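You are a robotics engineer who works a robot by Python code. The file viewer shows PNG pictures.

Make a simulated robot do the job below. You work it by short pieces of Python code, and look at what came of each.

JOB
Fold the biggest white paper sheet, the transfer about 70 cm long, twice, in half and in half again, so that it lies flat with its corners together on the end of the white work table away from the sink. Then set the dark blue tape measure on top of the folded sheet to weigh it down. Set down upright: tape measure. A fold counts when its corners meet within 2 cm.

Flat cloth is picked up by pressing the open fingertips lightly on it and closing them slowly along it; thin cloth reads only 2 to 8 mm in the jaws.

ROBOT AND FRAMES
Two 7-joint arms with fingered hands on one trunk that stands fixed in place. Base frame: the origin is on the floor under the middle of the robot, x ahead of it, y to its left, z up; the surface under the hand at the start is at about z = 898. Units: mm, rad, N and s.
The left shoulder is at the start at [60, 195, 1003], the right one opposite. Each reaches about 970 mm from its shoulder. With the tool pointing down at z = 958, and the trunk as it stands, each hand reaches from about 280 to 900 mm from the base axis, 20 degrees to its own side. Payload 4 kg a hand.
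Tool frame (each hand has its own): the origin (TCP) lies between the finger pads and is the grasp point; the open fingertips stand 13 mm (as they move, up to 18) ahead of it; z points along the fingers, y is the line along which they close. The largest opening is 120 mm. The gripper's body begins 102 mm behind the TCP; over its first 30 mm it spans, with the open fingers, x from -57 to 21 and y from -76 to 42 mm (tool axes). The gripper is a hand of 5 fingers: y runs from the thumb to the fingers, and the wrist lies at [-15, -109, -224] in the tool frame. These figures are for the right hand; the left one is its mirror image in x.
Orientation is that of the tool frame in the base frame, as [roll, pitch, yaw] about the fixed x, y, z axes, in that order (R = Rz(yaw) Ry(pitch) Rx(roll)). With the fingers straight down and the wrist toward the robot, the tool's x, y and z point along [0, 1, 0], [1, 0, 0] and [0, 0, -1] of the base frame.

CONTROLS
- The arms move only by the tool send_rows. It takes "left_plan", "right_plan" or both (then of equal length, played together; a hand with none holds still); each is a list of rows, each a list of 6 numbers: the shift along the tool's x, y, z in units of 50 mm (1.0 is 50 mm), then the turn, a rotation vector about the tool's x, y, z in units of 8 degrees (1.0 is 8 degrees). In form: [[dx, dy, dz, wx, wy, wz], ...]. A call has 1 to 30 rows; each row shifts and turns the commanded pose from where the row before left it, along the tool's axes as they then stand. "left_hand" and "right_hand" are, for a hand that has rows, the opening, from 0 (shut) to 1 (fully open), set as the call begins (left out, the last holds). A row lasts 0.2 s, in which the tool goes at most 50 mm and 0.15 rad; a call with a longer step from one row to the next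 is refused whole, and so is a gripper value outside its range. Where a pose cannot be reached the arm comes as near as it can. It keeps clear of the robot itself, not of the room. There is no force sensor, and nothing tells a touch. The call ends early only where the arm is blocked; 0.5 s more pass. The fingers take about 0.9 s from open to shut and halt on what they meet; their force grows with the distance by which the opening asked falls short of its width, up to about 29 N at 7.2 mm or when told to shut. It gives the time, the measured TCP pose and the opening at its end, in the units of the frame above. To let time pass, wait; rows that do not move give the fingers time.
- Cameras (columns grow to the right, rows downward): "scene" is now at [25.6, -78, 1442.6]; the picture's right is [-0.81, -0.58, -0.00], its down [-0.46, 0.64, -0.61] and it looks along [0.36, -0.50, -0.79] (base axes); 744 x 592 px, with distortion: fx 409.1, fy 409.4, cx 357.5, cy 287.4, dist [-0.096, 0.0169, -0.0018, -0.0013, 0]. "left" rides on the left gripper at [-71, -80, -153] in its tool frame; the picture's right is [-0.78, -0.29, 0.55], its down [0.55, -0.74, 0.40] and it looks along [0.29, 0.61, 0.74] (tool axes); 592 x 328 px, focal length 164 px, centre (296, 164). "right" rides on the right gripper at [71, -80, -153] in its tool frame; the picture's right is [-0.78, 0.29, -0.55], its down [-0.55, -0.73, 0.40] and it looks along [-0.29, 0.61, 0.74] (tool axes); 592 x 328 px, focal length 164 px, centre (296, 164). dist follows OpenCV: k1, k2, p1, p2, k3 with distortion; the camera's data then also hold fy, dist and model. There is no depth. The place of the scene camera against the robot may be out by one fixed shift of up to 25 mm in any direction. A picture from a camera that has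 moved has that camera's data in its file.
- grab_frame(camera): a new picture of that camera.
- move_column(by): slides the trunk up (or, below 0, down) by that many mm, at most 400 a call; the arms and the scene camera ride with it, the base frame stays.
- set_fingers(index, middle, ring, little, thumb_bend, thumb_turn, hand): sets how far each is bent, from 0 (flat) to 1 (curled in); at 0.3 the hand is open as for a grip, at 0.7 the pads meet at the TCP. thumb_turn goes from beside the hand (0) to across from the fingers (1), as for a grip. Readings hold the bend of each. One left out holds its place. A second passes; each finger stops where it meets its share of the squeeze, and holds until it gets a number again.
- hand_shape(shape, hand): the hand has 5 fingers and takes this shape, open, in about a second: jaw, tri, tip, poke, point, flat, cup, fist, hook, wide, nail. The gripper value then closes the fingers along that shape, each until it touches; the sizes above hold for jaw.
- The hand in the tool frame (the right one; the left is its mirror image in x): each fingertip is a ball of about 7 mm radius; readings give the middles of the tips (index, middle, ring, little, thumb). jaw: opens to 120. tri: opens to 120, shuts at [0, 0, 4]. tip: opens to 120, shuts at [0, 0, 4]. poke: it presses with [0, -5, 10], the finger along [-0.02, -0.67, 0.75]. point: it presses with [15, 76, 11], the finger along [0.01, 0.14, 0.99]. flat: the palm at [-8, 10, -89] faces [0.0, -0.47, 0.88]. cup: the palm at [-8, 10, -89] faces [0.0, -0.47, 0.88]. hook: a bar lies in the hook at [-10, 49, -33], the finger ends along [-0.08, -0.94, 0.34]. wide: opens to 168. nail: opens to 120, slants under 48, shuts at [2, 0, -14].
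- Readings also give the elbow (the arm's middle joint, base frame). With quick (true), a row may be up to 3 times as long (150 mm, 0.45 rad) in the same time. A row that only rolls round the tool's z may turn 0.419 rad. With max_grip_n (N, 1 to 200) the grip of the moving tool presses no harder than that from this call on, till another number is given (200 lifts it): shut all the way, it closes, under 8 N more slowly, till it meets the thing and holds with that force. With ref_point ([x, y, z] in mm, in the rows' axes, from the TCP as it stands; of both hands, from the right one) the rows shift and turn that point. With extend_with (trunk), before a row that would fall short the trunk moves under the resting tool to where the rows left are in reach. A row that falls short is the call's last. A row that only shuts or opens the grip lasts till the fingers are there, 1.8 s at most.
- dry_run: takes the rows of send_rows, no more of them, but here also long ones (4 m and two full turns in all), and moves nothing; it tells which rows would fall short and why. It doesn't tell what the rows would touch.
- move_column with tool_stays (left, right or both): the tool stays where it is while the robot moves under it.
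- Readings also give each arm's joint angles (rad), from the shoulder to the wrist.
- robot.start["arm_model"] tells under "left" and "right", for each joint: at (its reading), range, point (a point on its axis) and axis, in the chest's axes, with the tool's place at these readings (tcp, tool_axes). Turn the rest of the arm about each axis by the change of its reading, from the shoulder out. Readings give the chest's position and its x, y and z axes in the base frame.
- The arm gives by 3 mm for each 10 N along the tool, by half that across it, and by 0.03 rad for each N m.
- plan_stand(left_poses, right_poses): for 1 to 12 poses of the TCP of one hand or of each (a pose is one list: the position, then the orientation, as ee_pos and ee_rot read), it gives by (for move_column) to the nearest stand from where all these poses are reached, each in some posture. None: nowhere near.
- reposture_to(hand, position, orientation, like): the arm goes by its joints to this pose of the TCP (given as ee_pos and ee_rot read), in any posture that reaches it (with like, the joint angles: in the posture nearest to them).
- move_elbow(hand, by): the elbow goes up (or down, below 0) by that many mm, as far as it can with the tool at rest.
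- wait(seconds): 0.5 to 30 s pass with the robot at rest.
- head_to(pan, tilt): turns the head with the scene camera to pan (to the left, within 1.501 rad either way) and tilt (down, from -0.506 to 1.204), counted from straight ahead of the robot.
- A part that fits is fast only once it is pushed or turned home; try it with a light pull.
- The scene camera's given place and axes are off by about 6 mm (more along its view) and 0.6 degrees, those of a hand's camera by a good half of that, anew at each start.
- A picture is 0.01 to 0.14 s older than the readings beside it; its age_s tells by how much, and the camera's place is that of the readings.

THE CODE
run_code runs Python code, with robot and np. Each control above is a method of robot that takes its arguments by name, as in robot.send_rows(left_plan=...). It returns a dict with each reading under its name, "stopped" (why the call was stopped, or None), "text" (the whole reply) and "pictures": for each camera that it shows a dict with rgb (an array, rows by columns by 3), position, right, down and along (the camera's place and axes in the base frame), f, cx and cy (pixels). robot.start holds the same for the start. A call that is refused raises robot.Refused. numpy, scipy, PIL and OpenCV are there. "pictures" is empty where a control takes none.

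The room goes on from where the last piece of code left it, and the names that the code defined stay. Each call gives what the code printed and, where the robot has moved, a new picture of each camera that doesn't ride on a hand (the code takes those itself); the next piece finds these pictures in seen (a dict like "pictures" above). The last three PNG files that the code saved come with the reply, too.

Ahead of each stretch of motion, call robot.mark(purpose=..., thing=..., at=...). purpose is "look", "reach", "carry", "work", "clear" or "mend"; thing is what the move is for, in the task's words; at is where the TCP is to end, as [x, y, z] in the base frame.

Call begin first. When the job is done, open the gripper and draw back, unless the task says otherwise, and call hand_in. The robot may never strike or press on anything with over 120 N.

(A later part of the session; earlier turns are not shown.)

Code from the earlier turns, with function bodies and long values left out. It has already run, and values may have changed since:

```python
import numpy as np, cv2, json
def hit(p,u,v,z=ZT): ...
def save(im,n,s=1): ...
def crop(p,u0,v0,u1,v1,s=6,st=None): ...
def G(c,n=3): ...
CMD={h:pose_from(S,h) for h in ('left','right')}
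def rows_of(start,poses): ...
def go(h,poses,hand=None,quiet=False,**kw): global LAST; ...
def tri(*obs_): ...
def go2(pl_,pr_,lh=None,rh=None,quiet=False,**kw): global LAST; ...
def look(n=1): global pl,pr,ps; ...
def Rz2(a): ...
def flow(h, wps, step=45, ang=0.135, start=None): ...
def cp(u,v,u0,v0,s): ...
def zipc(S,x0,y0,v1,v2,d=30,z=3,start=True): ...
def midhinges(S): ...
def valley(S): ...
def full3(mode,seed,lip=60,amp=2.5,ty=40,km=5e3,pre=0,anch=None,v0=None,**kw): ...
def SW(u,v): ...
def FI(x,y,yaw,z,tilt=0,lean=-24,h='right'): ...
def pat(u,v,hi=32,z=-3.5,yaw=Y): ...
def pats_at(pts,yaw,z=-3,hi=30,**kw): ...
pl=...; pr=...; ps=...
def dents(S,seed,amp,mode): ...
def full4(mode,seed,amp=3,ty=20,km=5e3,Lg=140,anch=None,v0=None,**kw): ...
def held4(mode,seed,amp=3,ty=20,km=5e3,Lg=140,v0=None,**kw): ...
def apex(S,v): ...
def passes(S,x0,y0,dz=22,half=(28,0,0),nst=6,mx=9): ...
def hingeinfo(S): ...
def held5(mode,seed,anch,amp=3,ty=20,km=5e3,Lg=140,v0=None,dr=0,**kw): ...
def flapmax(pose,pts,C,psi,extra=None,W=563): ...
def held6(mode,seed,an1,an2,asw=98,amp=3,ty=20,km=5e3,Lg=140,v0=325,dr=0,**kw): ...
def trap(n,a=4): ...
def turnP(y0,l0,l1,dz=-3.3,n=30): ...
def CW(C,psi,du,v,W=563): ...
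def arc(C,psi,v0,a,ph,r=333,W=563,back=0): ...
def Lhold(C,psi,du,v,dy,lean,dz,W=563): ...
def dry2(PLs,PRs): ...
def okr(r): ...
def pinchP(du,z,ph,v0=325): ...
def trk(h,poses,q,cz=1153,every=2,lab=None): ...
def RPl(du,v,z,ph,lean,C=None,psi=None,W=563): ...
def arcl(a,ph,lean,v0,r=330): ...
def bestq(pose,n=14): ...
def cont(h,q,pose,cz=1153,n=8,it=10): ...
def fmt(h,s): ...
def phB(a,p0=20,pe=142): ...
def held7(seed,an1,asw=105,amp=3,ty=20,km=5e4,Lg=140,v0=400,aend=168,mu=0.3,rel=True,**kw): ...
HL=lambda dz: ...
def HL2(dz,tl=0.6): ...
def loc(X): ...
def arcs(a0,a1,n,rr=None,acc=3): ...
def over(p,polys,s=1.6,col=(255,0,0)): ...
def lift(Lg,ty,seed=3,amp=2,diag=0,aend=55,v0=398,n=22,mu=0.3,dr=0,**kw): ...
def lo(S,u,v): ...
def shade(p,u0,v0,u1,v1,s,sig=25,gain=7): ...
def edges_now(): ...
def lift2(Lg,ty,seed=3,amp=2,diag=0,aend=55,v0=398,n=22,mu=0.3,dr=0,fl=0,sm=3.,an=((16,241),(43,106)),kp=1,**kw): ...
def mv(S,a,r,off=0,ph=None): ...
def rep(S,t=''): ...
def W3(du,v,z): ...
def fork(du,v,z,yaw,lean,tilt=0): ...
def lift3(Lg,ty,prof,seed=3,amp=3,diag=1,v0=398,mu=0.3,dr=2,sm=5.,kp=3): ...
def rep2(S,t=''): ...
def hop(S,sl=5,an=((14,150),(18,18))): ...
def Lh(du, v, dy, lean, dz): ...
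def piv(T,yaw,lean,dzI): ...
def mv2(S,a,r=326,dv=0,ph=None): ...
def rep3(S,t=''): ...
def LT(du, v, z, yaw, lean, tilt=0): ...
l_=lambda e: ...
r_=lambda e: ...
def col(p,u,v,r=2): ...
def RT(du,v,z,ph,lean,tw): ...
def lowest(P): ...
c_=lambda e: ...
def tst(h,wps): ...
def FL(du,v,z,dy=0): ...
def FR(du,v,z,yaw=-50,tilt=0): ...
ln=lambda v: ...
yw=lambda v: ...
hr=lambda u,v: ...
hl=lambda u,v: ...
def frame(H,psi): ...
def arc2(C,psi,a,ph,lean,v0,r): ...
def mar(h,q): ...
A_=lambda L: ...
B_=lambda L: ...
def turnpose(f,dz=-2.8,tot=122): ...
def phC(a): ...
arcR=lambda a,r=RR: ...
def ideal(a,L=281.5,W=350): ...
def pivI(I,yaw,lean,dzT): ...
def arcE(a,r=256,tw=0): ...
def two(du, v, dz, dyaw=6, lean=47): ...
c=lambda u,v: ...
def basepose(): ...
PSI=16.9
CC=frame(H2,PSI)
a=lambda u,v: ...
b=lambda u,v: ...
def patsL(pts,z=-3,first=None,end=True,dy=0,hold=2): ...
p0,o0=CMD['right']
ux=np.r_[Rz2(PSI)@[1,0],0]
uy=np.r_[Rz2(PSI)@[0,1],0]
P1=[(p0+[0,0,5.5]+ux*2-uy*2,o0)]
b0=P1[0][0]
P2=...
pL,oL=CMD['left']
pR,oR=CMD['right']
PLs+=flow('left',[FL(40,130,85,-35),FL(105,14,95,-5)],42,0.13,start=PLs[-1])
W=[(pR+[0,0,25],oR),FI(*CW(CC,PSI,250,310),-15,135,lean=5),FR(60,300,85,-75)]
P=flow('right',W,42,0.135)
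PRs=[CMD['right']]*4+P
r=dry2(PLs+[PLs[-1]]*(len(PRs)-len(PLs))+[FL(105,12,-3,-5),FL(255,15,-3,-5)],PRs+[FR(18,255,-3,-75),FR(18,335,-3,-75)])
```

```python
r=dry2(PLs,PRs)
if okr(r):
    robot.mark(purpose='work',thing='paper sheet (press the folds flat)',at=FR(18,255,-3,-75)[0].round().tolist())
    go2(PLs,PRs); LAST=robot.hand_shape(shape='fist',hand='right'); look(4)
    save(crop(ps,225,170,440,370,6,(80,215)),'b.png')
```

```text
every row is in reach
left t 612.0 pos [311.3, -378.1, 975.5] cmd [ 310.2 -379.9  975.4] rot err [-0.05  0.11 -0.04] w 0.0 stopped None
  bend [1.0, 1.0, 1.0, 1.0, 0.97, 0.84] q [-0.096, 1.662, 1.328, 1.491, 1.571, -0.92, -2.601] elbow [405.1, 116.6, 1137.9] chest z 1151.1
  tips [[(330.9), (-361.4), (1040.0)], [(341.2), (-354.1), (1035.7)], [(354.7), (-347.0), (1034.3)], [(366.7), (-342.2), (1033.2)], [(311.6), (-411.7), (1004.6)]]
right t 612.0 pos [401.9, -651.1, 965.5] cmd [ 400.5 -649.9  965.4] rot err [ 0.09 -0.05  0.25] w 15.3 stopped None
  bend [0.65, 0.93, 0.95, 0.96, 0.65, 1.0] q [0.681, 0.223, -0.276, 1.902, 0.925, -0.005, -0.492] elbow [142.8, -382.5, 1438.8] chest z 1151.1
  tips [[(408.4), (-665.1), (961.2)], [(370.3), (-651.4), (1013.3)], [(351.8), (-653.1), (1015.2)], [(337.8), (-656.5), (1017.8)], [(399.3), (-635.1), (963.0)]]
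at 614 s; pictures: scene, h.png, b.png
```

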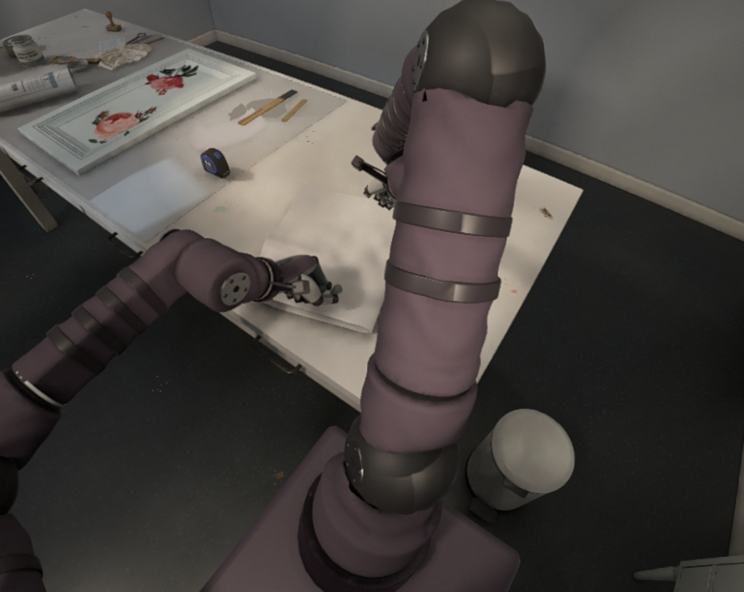

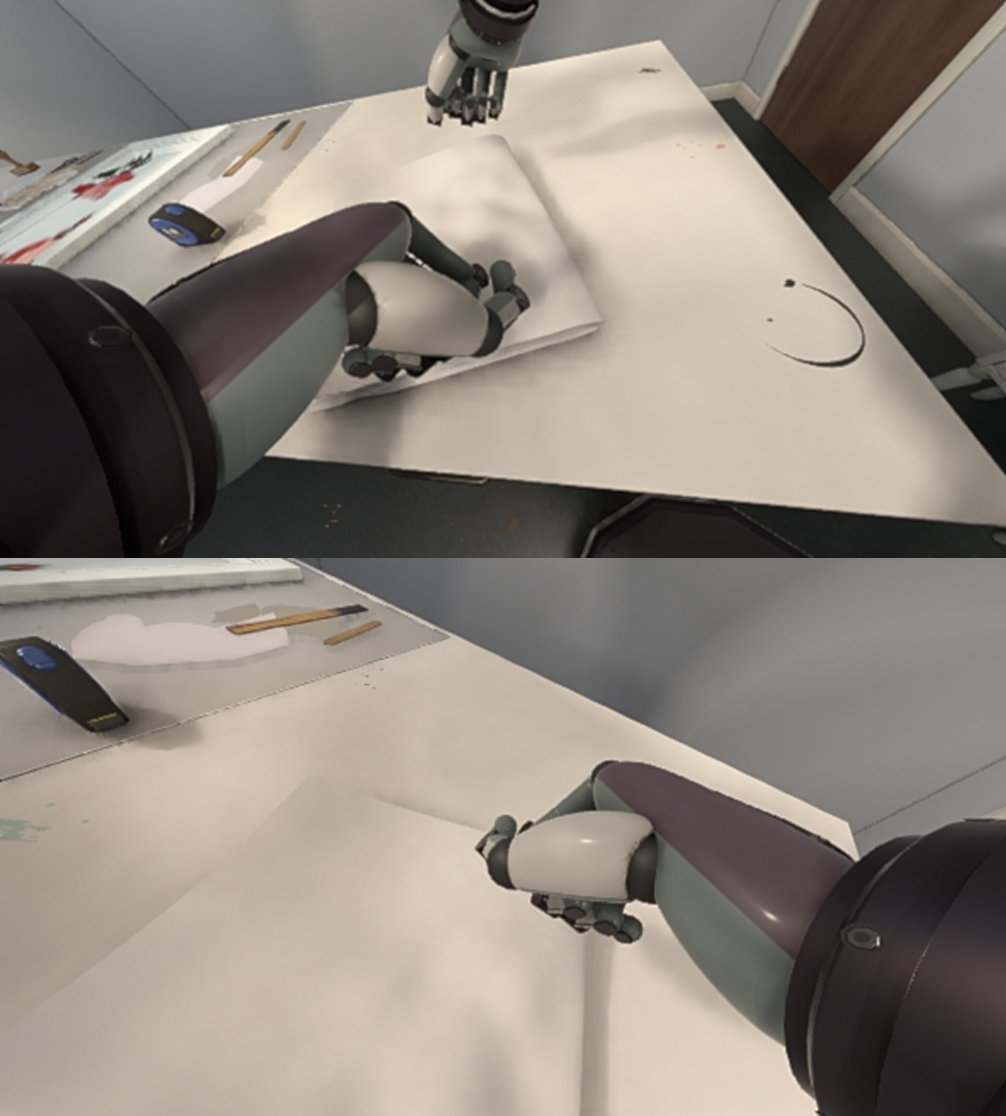

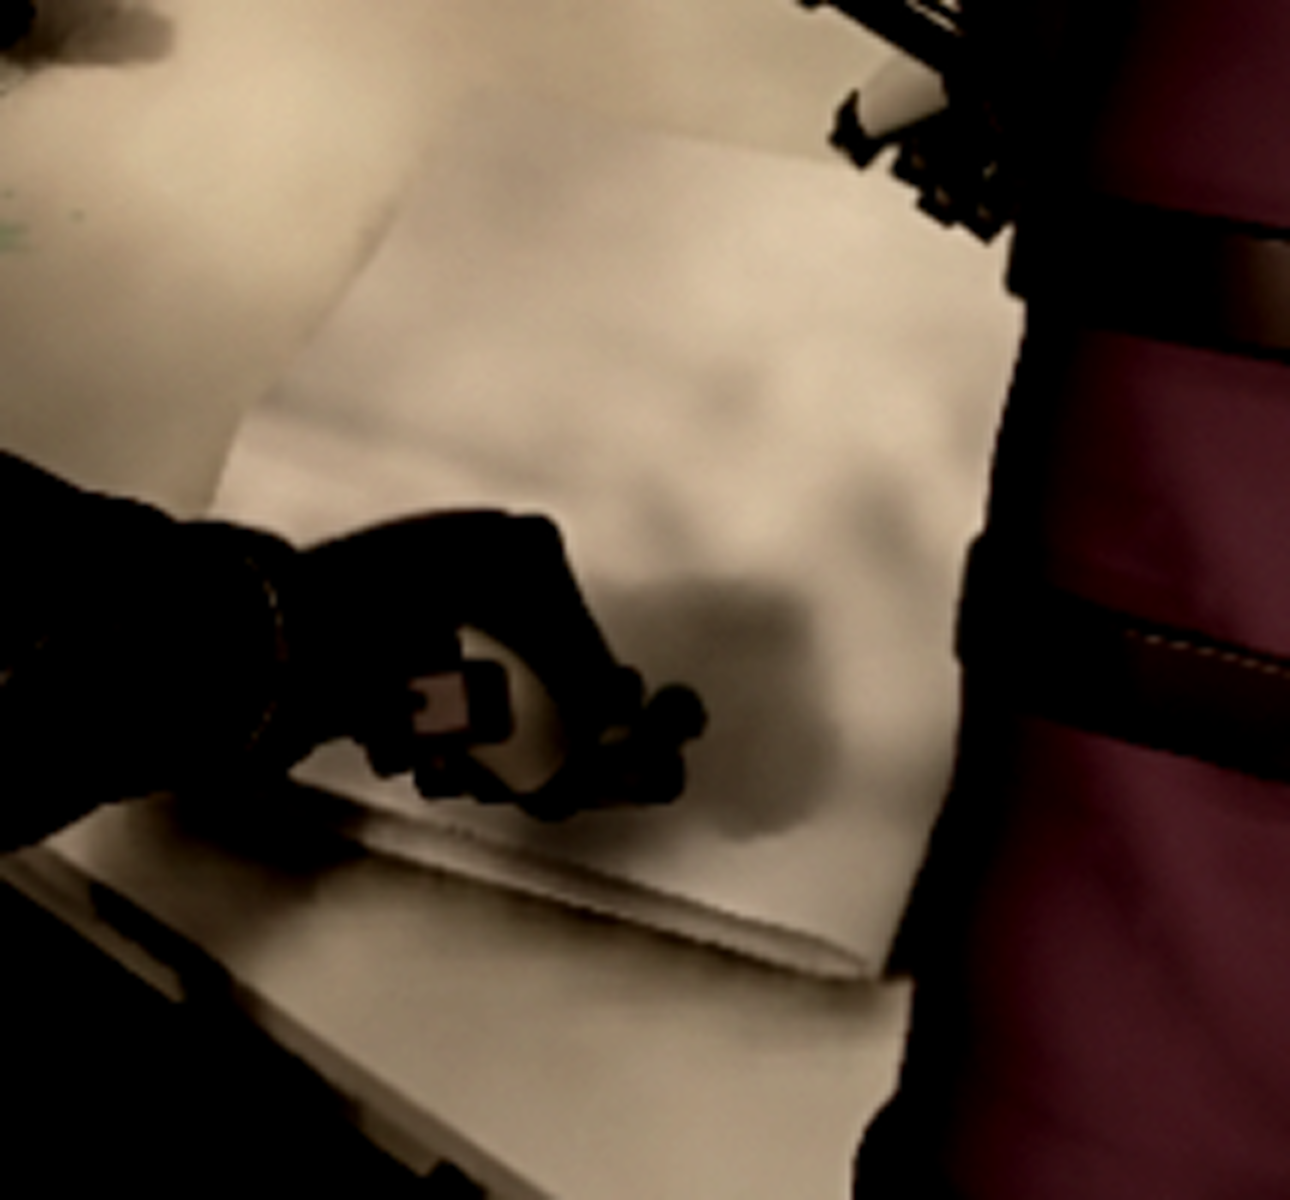

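```python
b=lambda u,v:(ps,cp(u,v,225,170,6))
save(crop(pl,170,170,370,255,7,(70,225)),'a.png'); save(crop(pr,100,100,360,328,5,(150,220)),'c.png')
print(loc(np.array(pl['position'])),loc(np.array(ps['position'])))
X,e=tri((pl,hl(603,323)),b(880,972)); print('kink',loc(X).round(1),e)
X,e=tri((pr,hr(313,777)),b(478,80)); print('C',loc(X).round(1),e)
```

```text
[ 68.738  -97.4032 243.8168] [ -98.0218 -387.3881  681.6271]
kink [-1.   6.   9.7] [[-0.0, -0.4], [-0.2, 0.3]]
C [277.8 340.6  35.6] [[-0.5, -1.3], [0.3, 0.8]]
at 614 s; pictures: a.png, c.png
```

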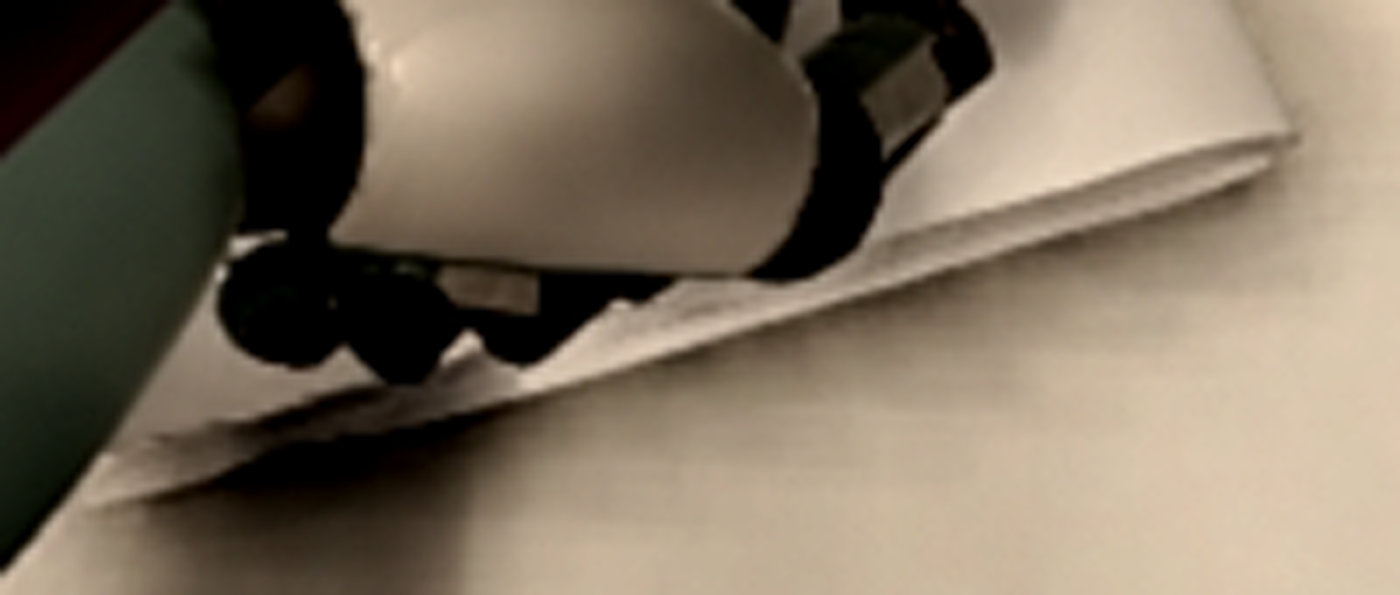

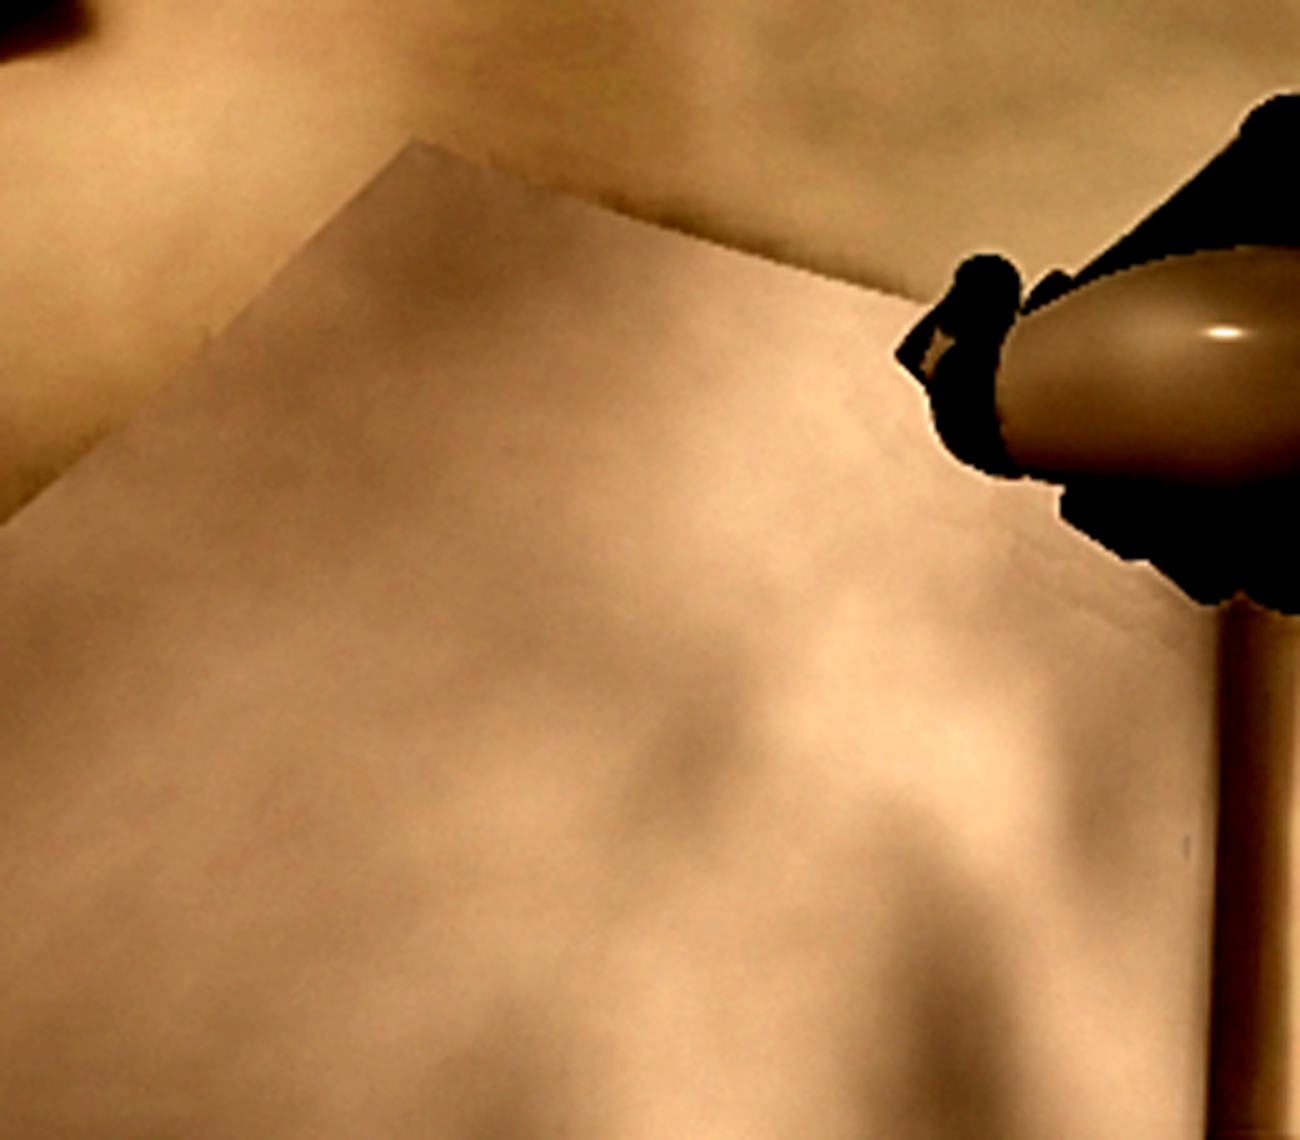

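```python
for dy in (-10,-18,-26):
    t=robot.dry_run(left_plan=rows_of(CMD['left'],[FL(105,14,30,dy),FL(105,14,-3,dy),FL(180,14,40,dy),FL(180,14,-3,dy),FL(245,20,50,dy),FL(245,20,-3,dy)]))['text']; print(dy,t[:130])
print([loc(hit(pr,*cp(*u,100,100,5),912)).round().tolist() for u in [(1205,1130),(1213,850),(1218,620)]],[loc(hit(pl,*hl(*u),912)).round().tolist() for u in [(597,312),(560,240),(525,175),(505,142)]])
```

```text
-10 every row is in reach
left fingertips at the last pose, as now bent (base frame): [[463.0, -328.0, 944.0], [472.0, -320.0, 939.0],
-18 every row is in reach
left fingertips at the last pose, as now bent (base frame): [[459.0, -331.0, 944.0], [467.0, -322.0, 939.0],
-26 every row is in reach
left fingertips at the last pose, as now bent (base frame): [[455.0, -335.0, 944.0], [461.0, -324.0, 939.0],
[[-1.0, 181.0, 13.0], [2.0, 231.0, 13.0], [5.0, 287.0, 13.0]] [[1.0, 16.0, 13.0], [2.0, 112.0, 13.0], [6.0, 248.0, 13.0], [13.0, 352.0, 13.0]]
at 614 s; pictures: scene
```

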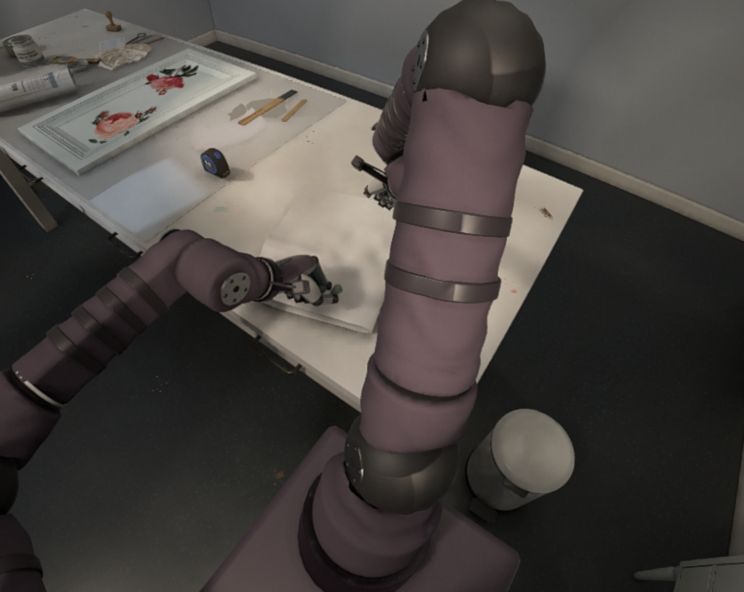

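```python
a=lambda u,v:(pl,cp(u,v,170,170,7))
print('base',[loc(hit(pl,*a(*u)[1],905)).round().tolist() for u in [(1270,175),(1000,250),(700,347),(450,420),(80,505)]])
print('flap',[loc(hit(pl,*a(*u)[1],z)).round().tolist() for u,z in [((1200,145),918),((900,232),922),((640,300),925),((330,395),930),((140,437),932)]])
dyl=-12
PLs=[FL(105,15,z,dyl) for z in (65,36,16,4,-3,-3.5)]
PRs=flow('right',[FR(24,255,42,-75)],30,0.13); PRs+=[FR(22,255,z,-75) for z in (20,6,-2.5,-3.5,-3.5,12)]
for v,du in ((295,23),(334,26)): PRs+=[FR(du,v-12,30,-75),FR(du,v,30,-75)]+[FR(du,v,z,-75) for z in (14,4,-2.5,-3.5,-3.5,12)]
PRs=PRs[:-1]
r=dry2(PLs,PRs); print(len(PRs))
if okr(r): go2(PLs,PRs); look(3)
```

```text
base [[6.0, 1.0, 6.0], [67.0, 1.0, 6.0], [135.0, -1.0, 6.0], [191.0, -2.0, 6.0], [277.0, 3.0, 6.0]]
flap [[20.0, 6.0, 19.0], [85.0, 4.0, 23.0], [140.0, 4.0, 26.0], [204.0, -0.0, 31.0], [243.0, 2.0, 33.0]]
every row is in reach
24
left t 619.2 pos [308.8, -385.1, 880.8] cmd [ 308.5 -385.1  876.9] rot err [-0.54  0.34  0.02] w 0.0 stopped None
  bend [1.0, 1.0, 1.0, 1.0, 0.98, 0.85] q [-0.08, 1.731, 1.175, 1.515, 1.349, -0.768, -2.368] elbow [403.2, 112.7, 1107.7] chest z 1152.0
  tips [[(325.9), (-367.3), (945.5)], [(335.1), (-357.3), (941.0)], [(345.8), (-349.3), (939.0)], [(358.9), (-342.3), (938.6)], [(314.5), (-417.0), (909.6)]]
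right t 619.2 pos [378.3, -693.4, 881.9] cmd [ 377.8 -692.3  876.9] rot err [-0.28 -0.8   0.04] w 0.1 stopped None
  bend [1.0, 1.0, 1.0, 1.0, 0.97, 0.85] q [1.306, 0.443, 0.346, 1.85, 0.476, -0.187, -0.243] elbow [119.5, -458.1, 1378.3] chest z 1152.0
  tips [[(353.0), (-691.7), (946.2)], [(341.3), (-692.1), (942.7)], [(325.3), (-693.5), (941.3)], [(312.3), (-698.5), (939.3)], [(397.8), (-720.3), (910.5)]]
at 619 s; pictures: scene, h.png
```

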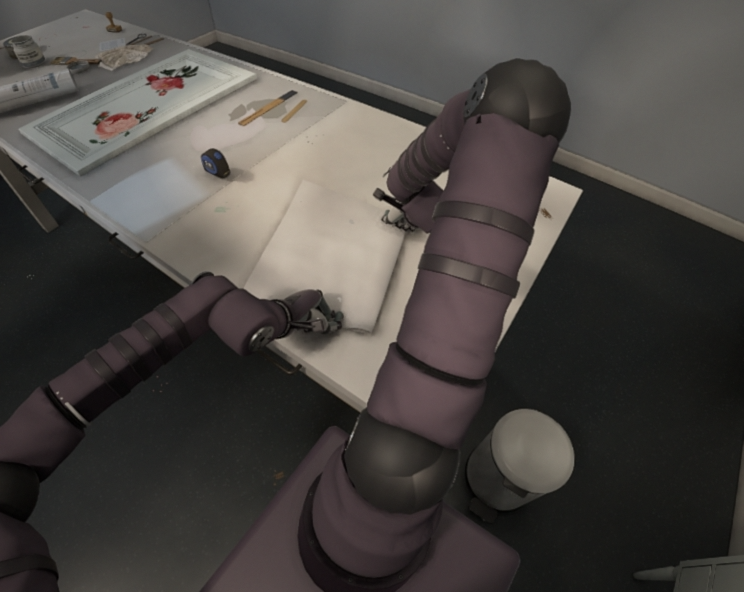

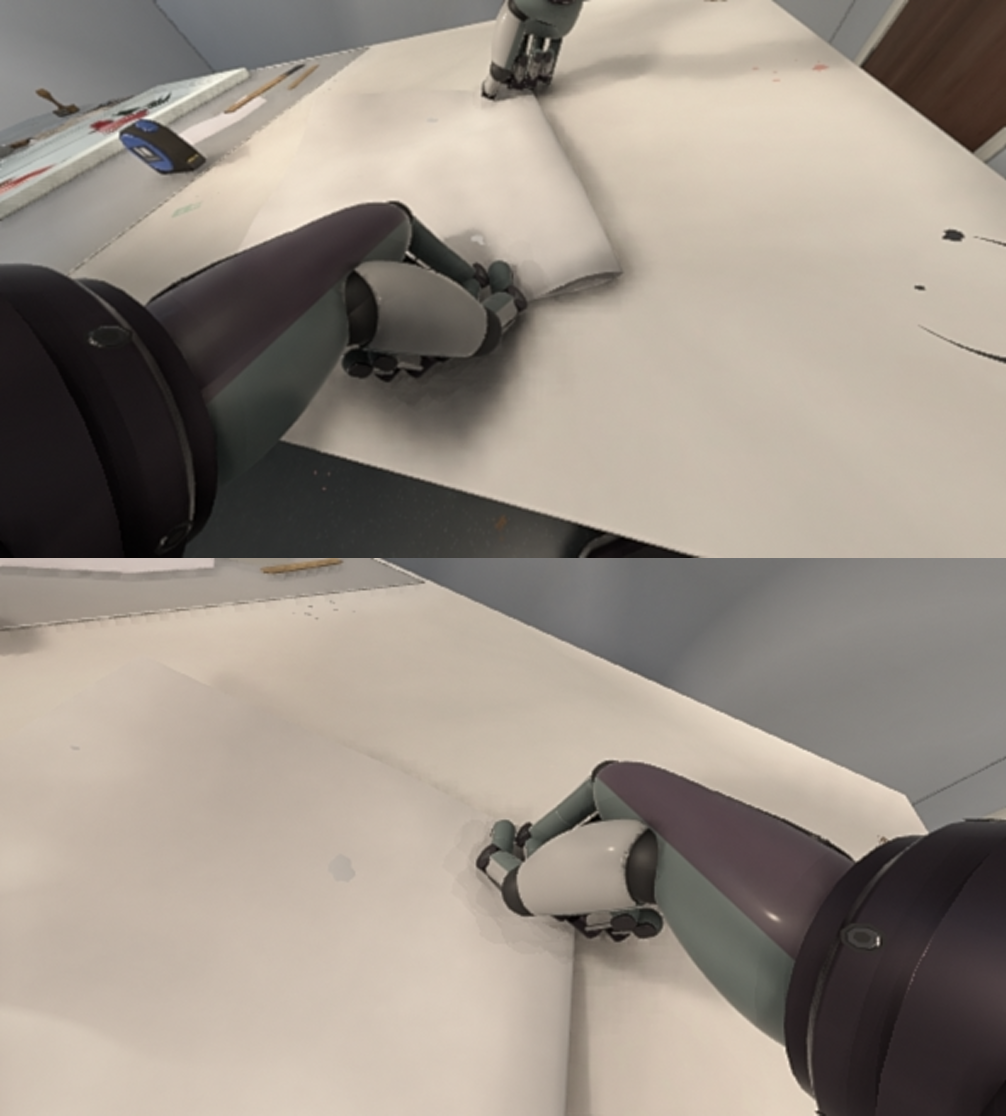

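```python
PLs=[FL(105,15,z,dyl) for z in (10,30)]+[FL(140,13,48,dyl),FL(176,12,44,dyl)]+[FL(176,12,z,dyl) for z in (22,6,-3,-3.5,-3.5,10,32)]+[FL(212,14,54,dyl),FL(246,15,54,dyl)]+[FL(246,15,z,dyl) for z in (30,12,2,-3,-3.5,-3.5)]
r=dry2(PLs,[CMD['right']])
if okr(r):
    go('left',PLs); look(4); save(crop(ps,225,170,440,370,6,(80,215)),'b.png')
```

```text
every row is in reach
left t 623.6 pos [444.2, -341.5, 879.7] cmd [ 443.4 -344.1  876.9] rot err [-0.29  0.11 -0.19] w 0.0 stopped None
  bend [1.0, 1.0, 1.0, 1.0, 0.98, 0.85] q [0.063, 1.782, 1.26, 1.267, 1.6, -0.831, -2.885] elbow [403.9, 151.2, 1079.7] chest z 1154.4
  tips [[(461.6), (-323.8), (944.4)], [(470.4), (-313.7), (939.1)], [(483.8), (-304.7), (938.4)], [(494.6), (-298.8), (937.3)], [(450.1), (-373.5), (908.4)]]
at 624 s; pictures: scene, h.png, b.png
```

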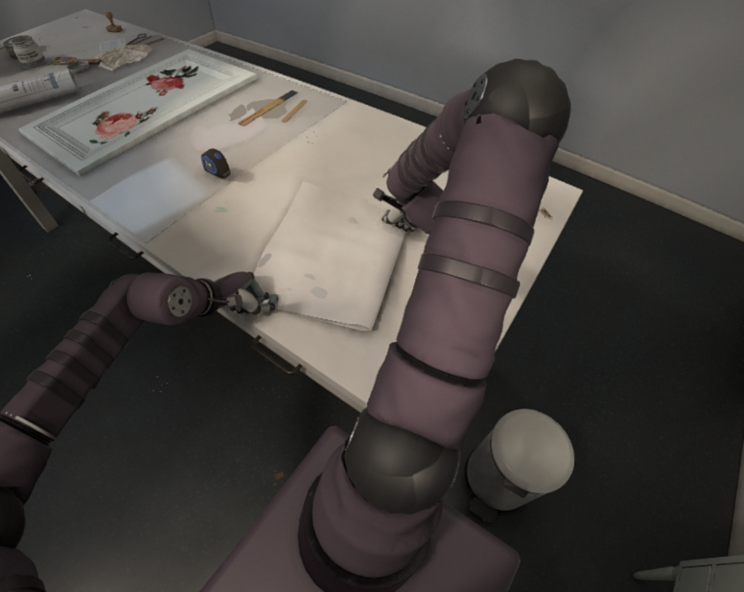

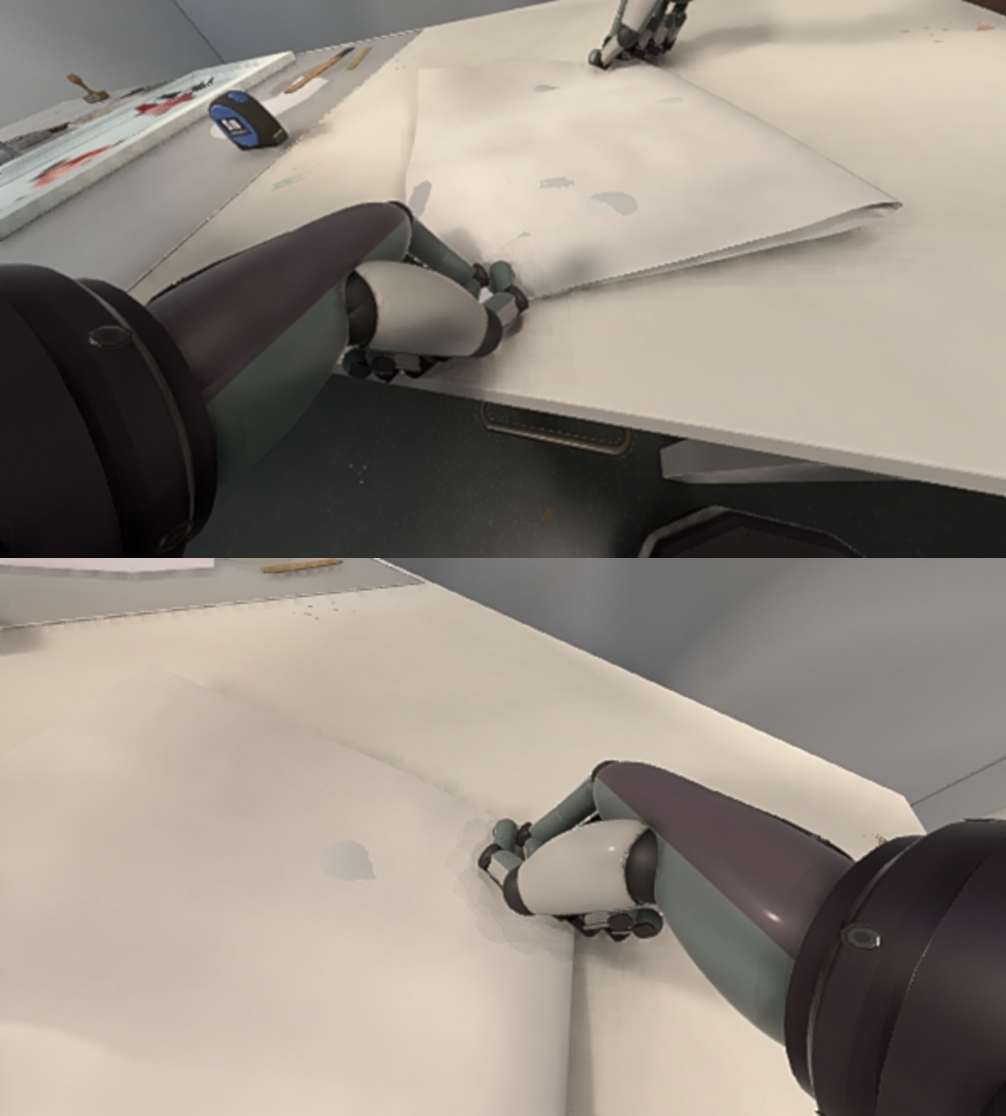

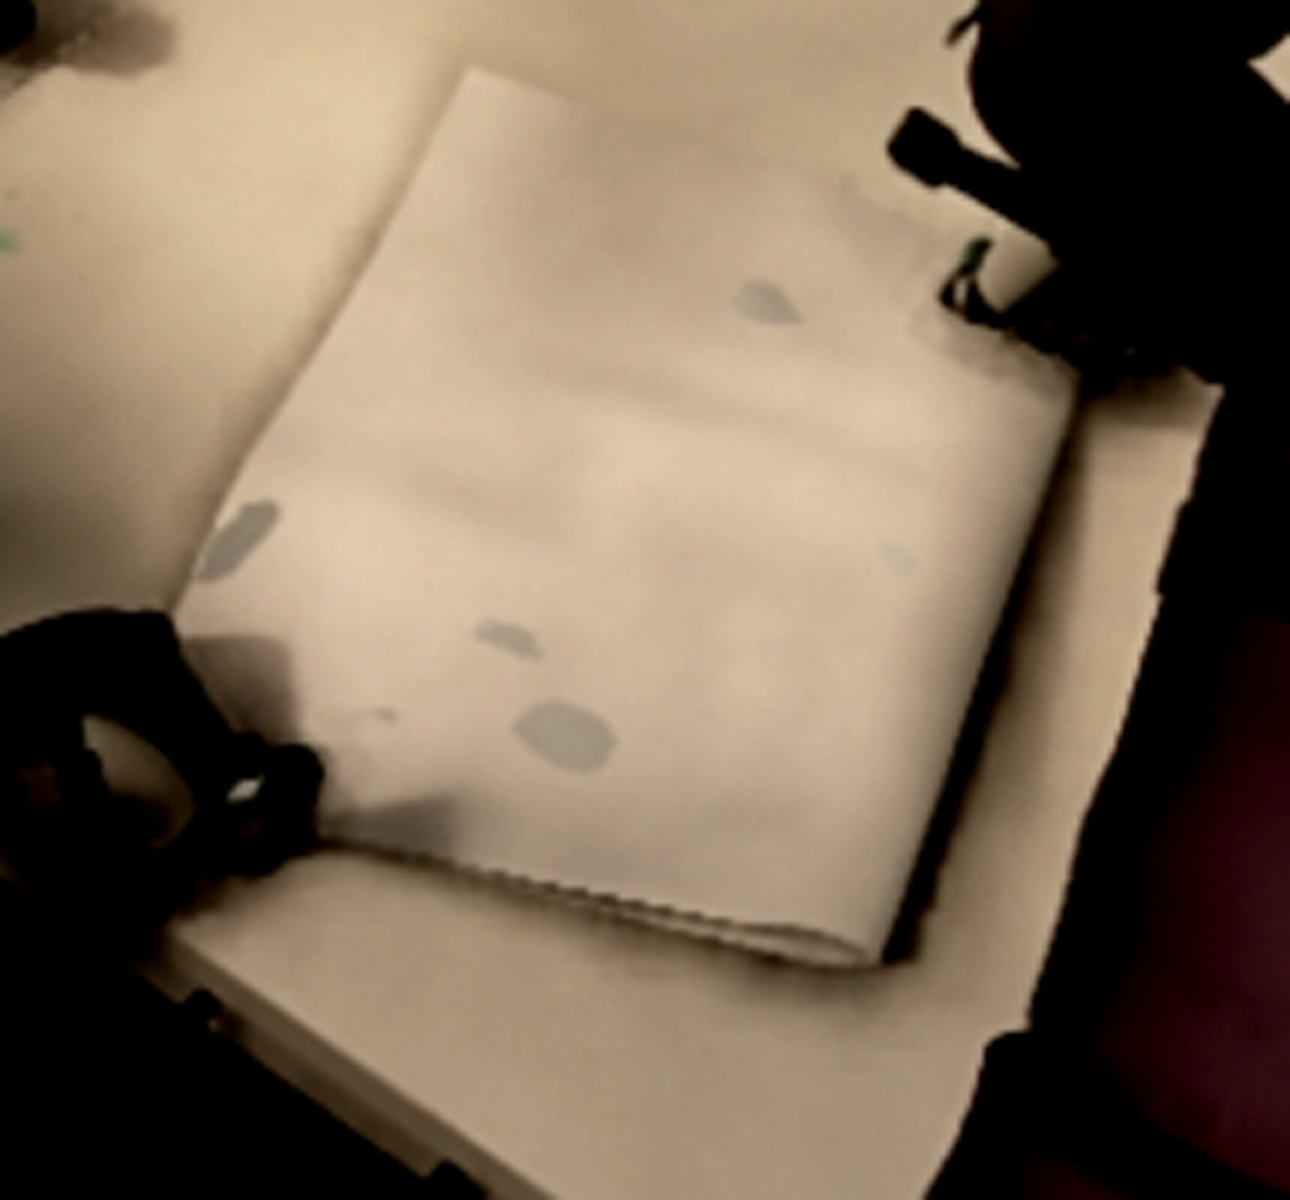

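```python
X,e=tri((pl,hl(420,70)),b(472,67)); print('C',loc(X).round(1),e)
X,e=tri((pl,hl(902,206)),b(880,960)); print('kink',loc(X).round(1),e)
pR,oR=CMD['right']
P=[(pR+[0,0,10],oR),(pR+[0,0,34],oR)]; P+=flow('right',[FR(120,310,70,-75),FR(228,292,72,-75)],42,0.13,start=P[-1])
r=dry2([CMD['left']],P+[FR(228,292,-3,-75),FR(245,330,-3,-75)])
if okr(r):
    robot.mark(purpose='work',thing='paper sheet (press the corners together)',at=FR(240,325,-3,-75)[0].round().tolist())
    go('right',P); look(6); save(crop(pr,170,110,330,260,8,(130,220)),'c.png'); save(crop(ps,225,170,440,370,6,(80,215)),'b.png')
```

```text
C [286.4 348.8  39. ] [[0.7, 0.2], [-0.6, -0.3]]
kink [-0.4  8.6 16. ] [[0.4, 1.0], [0.1, -0.5]]
every row is in reach
right t 625.8 pos [561.2, -593.8, 953.5] cmd [ 558.9 -593.4  952.4] rot err [ 0.24 -0.34  0.31] w 0.1 stopped None
  bend [1.0, 1.0, 1.0, 1.0, 0.97, 0.85] q [-0.103, 0.677, -0.951, 1.682, 0.963, 0.087, -0.016] elbow [297.9, -289.5, 1395.3] chest z 1153.1
  tips [[(536.7), (-594.6), (1017.7)], [(523.2), (-592.4), (1011.5)], [(507.9), (-594.6), (1012.7)], [(494.9), (-599.5), (1010.5)], [(581.5), (-619.8), (981.6)]]
at 626 s; pictures: scene, h.png, c.png, b.png
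```

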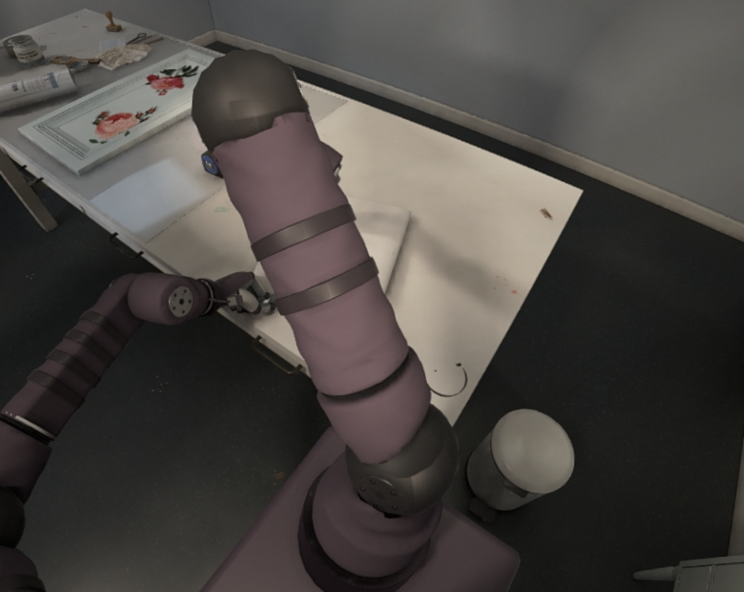

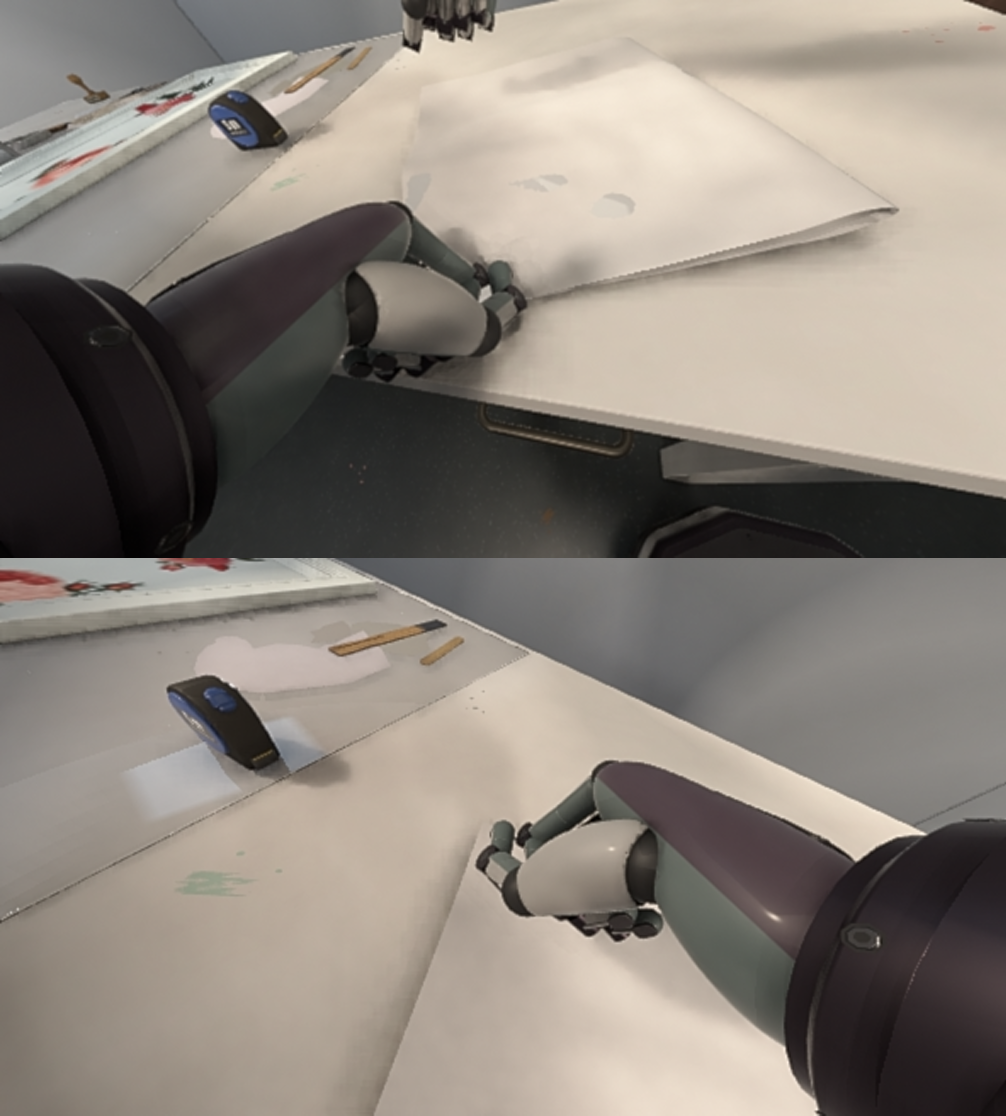

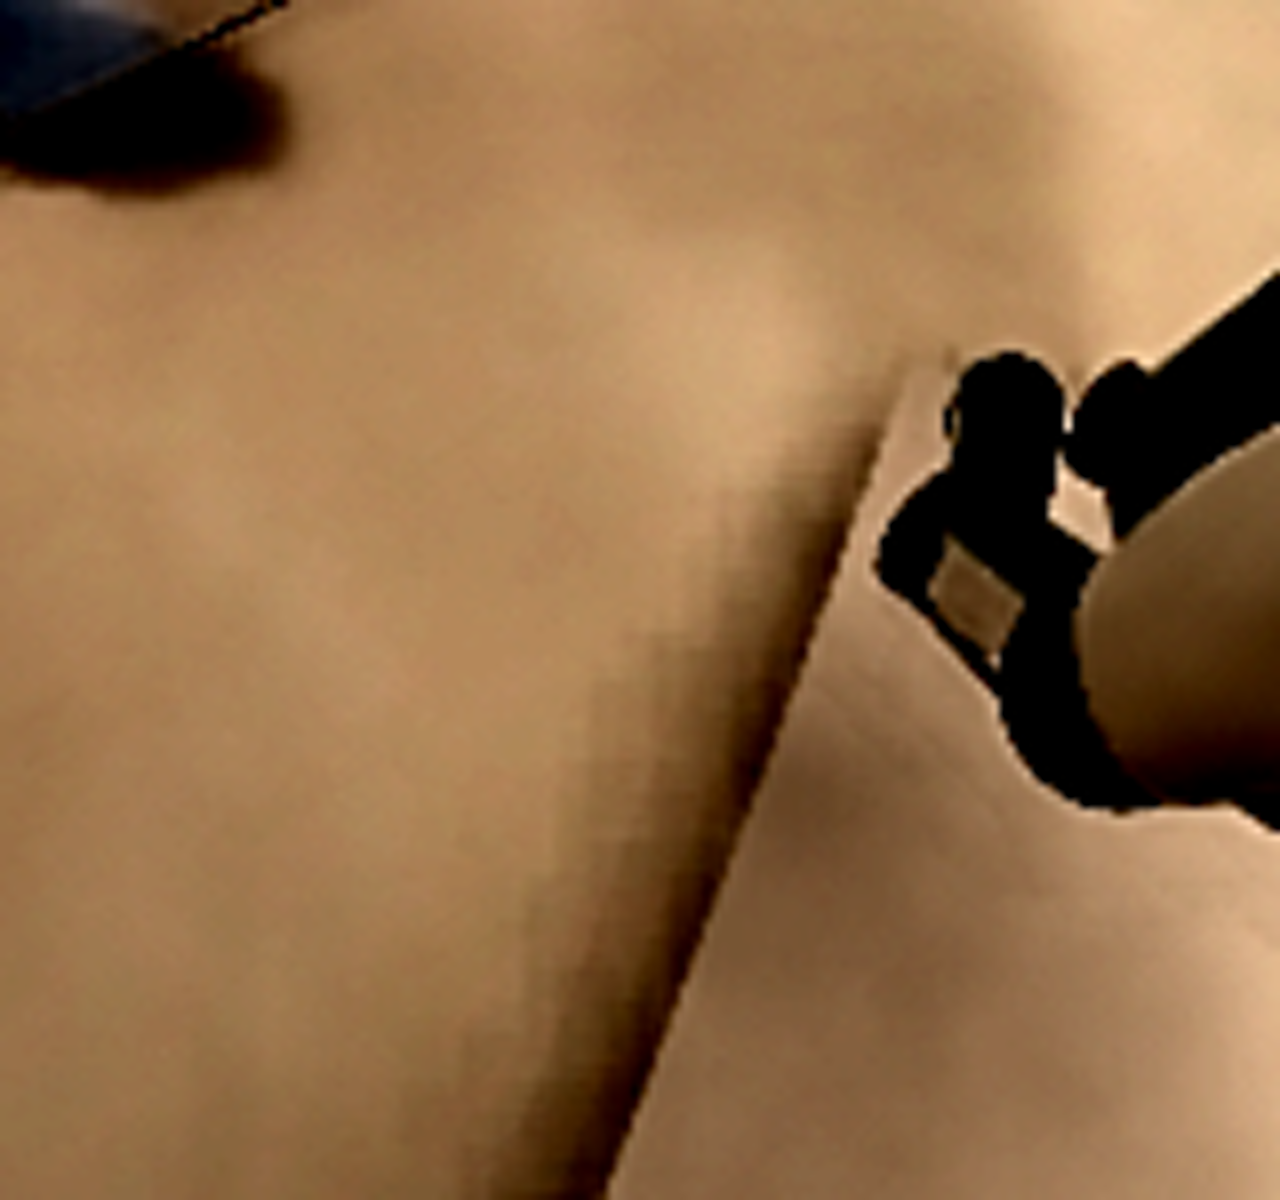

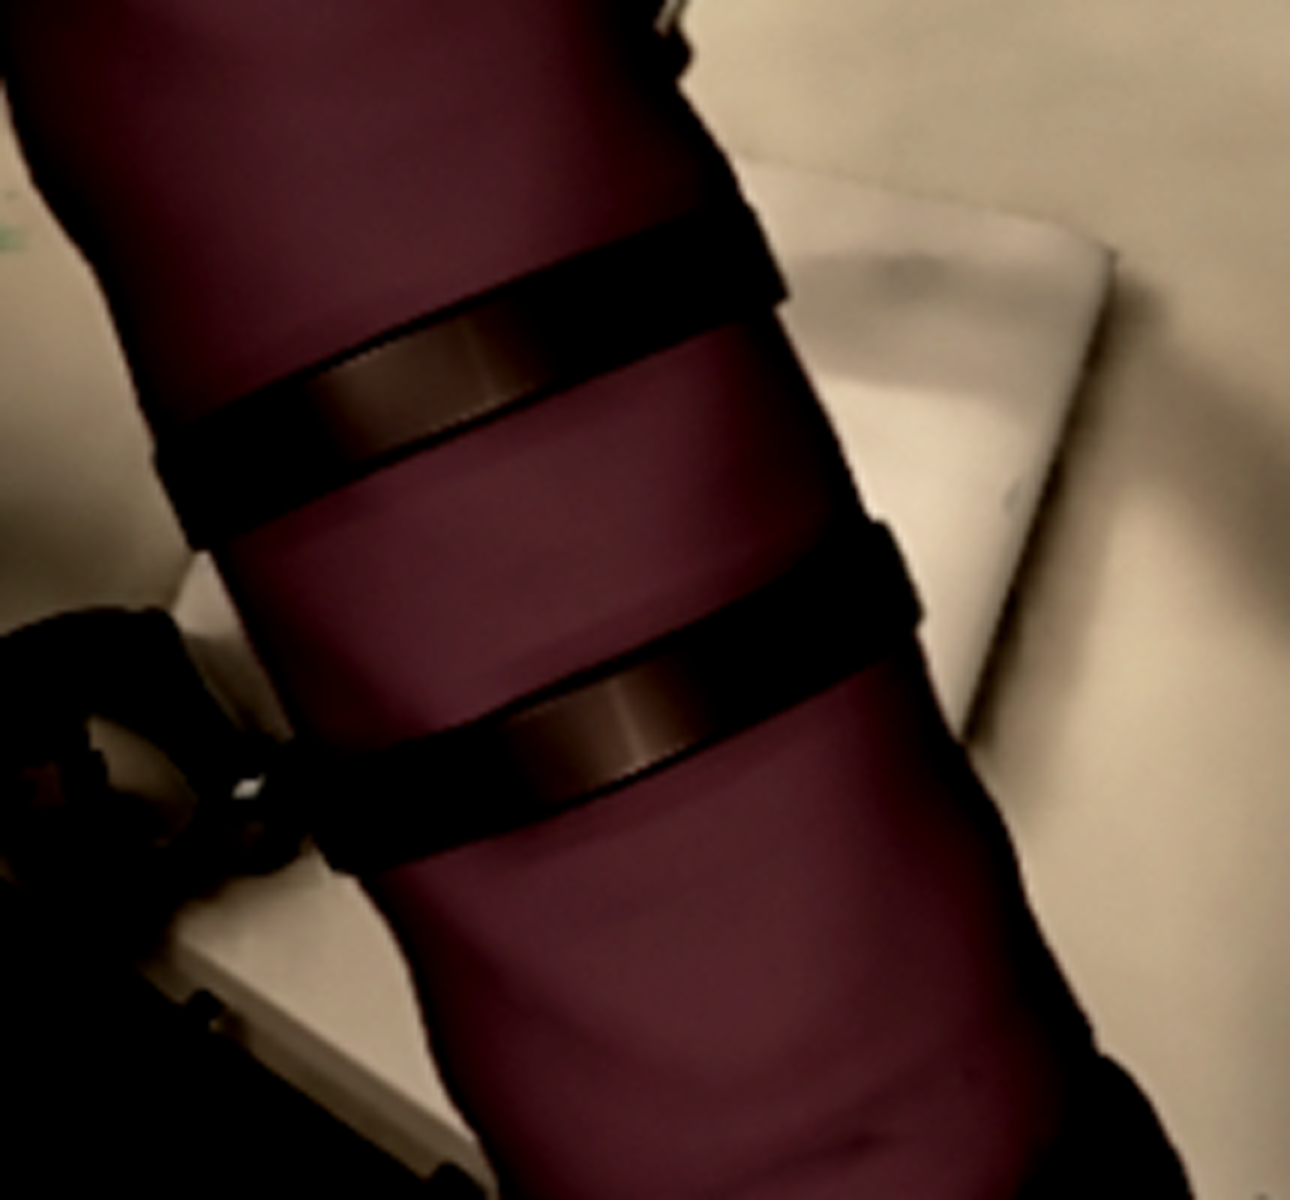

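```python
import inspect
look(900)
print(CMD)
```

```text
Python died in this piece (out of memory, or a crash in a library). The names are as they were before it; the robot is as its last call left it.
at 626 s; pictures: none, as the robot has not moved
```

```python
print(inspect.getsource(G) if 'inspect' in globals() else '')
look(6)
print(CMD)
save(crop(ps,100,100,500,420,3),'s.png')
```

```text
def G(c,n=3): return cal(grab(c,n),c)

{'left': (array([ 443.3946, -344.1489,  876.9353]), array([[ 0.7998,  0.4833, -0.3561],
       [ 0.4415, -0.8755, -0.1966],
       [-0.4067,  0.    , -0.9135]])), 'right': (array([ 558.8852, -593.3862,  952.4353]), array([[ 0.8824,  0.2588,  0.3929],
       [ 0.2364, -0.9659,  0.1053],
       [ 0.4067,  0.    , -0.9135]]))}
at 626 s; pictures: h.png, s.png
```

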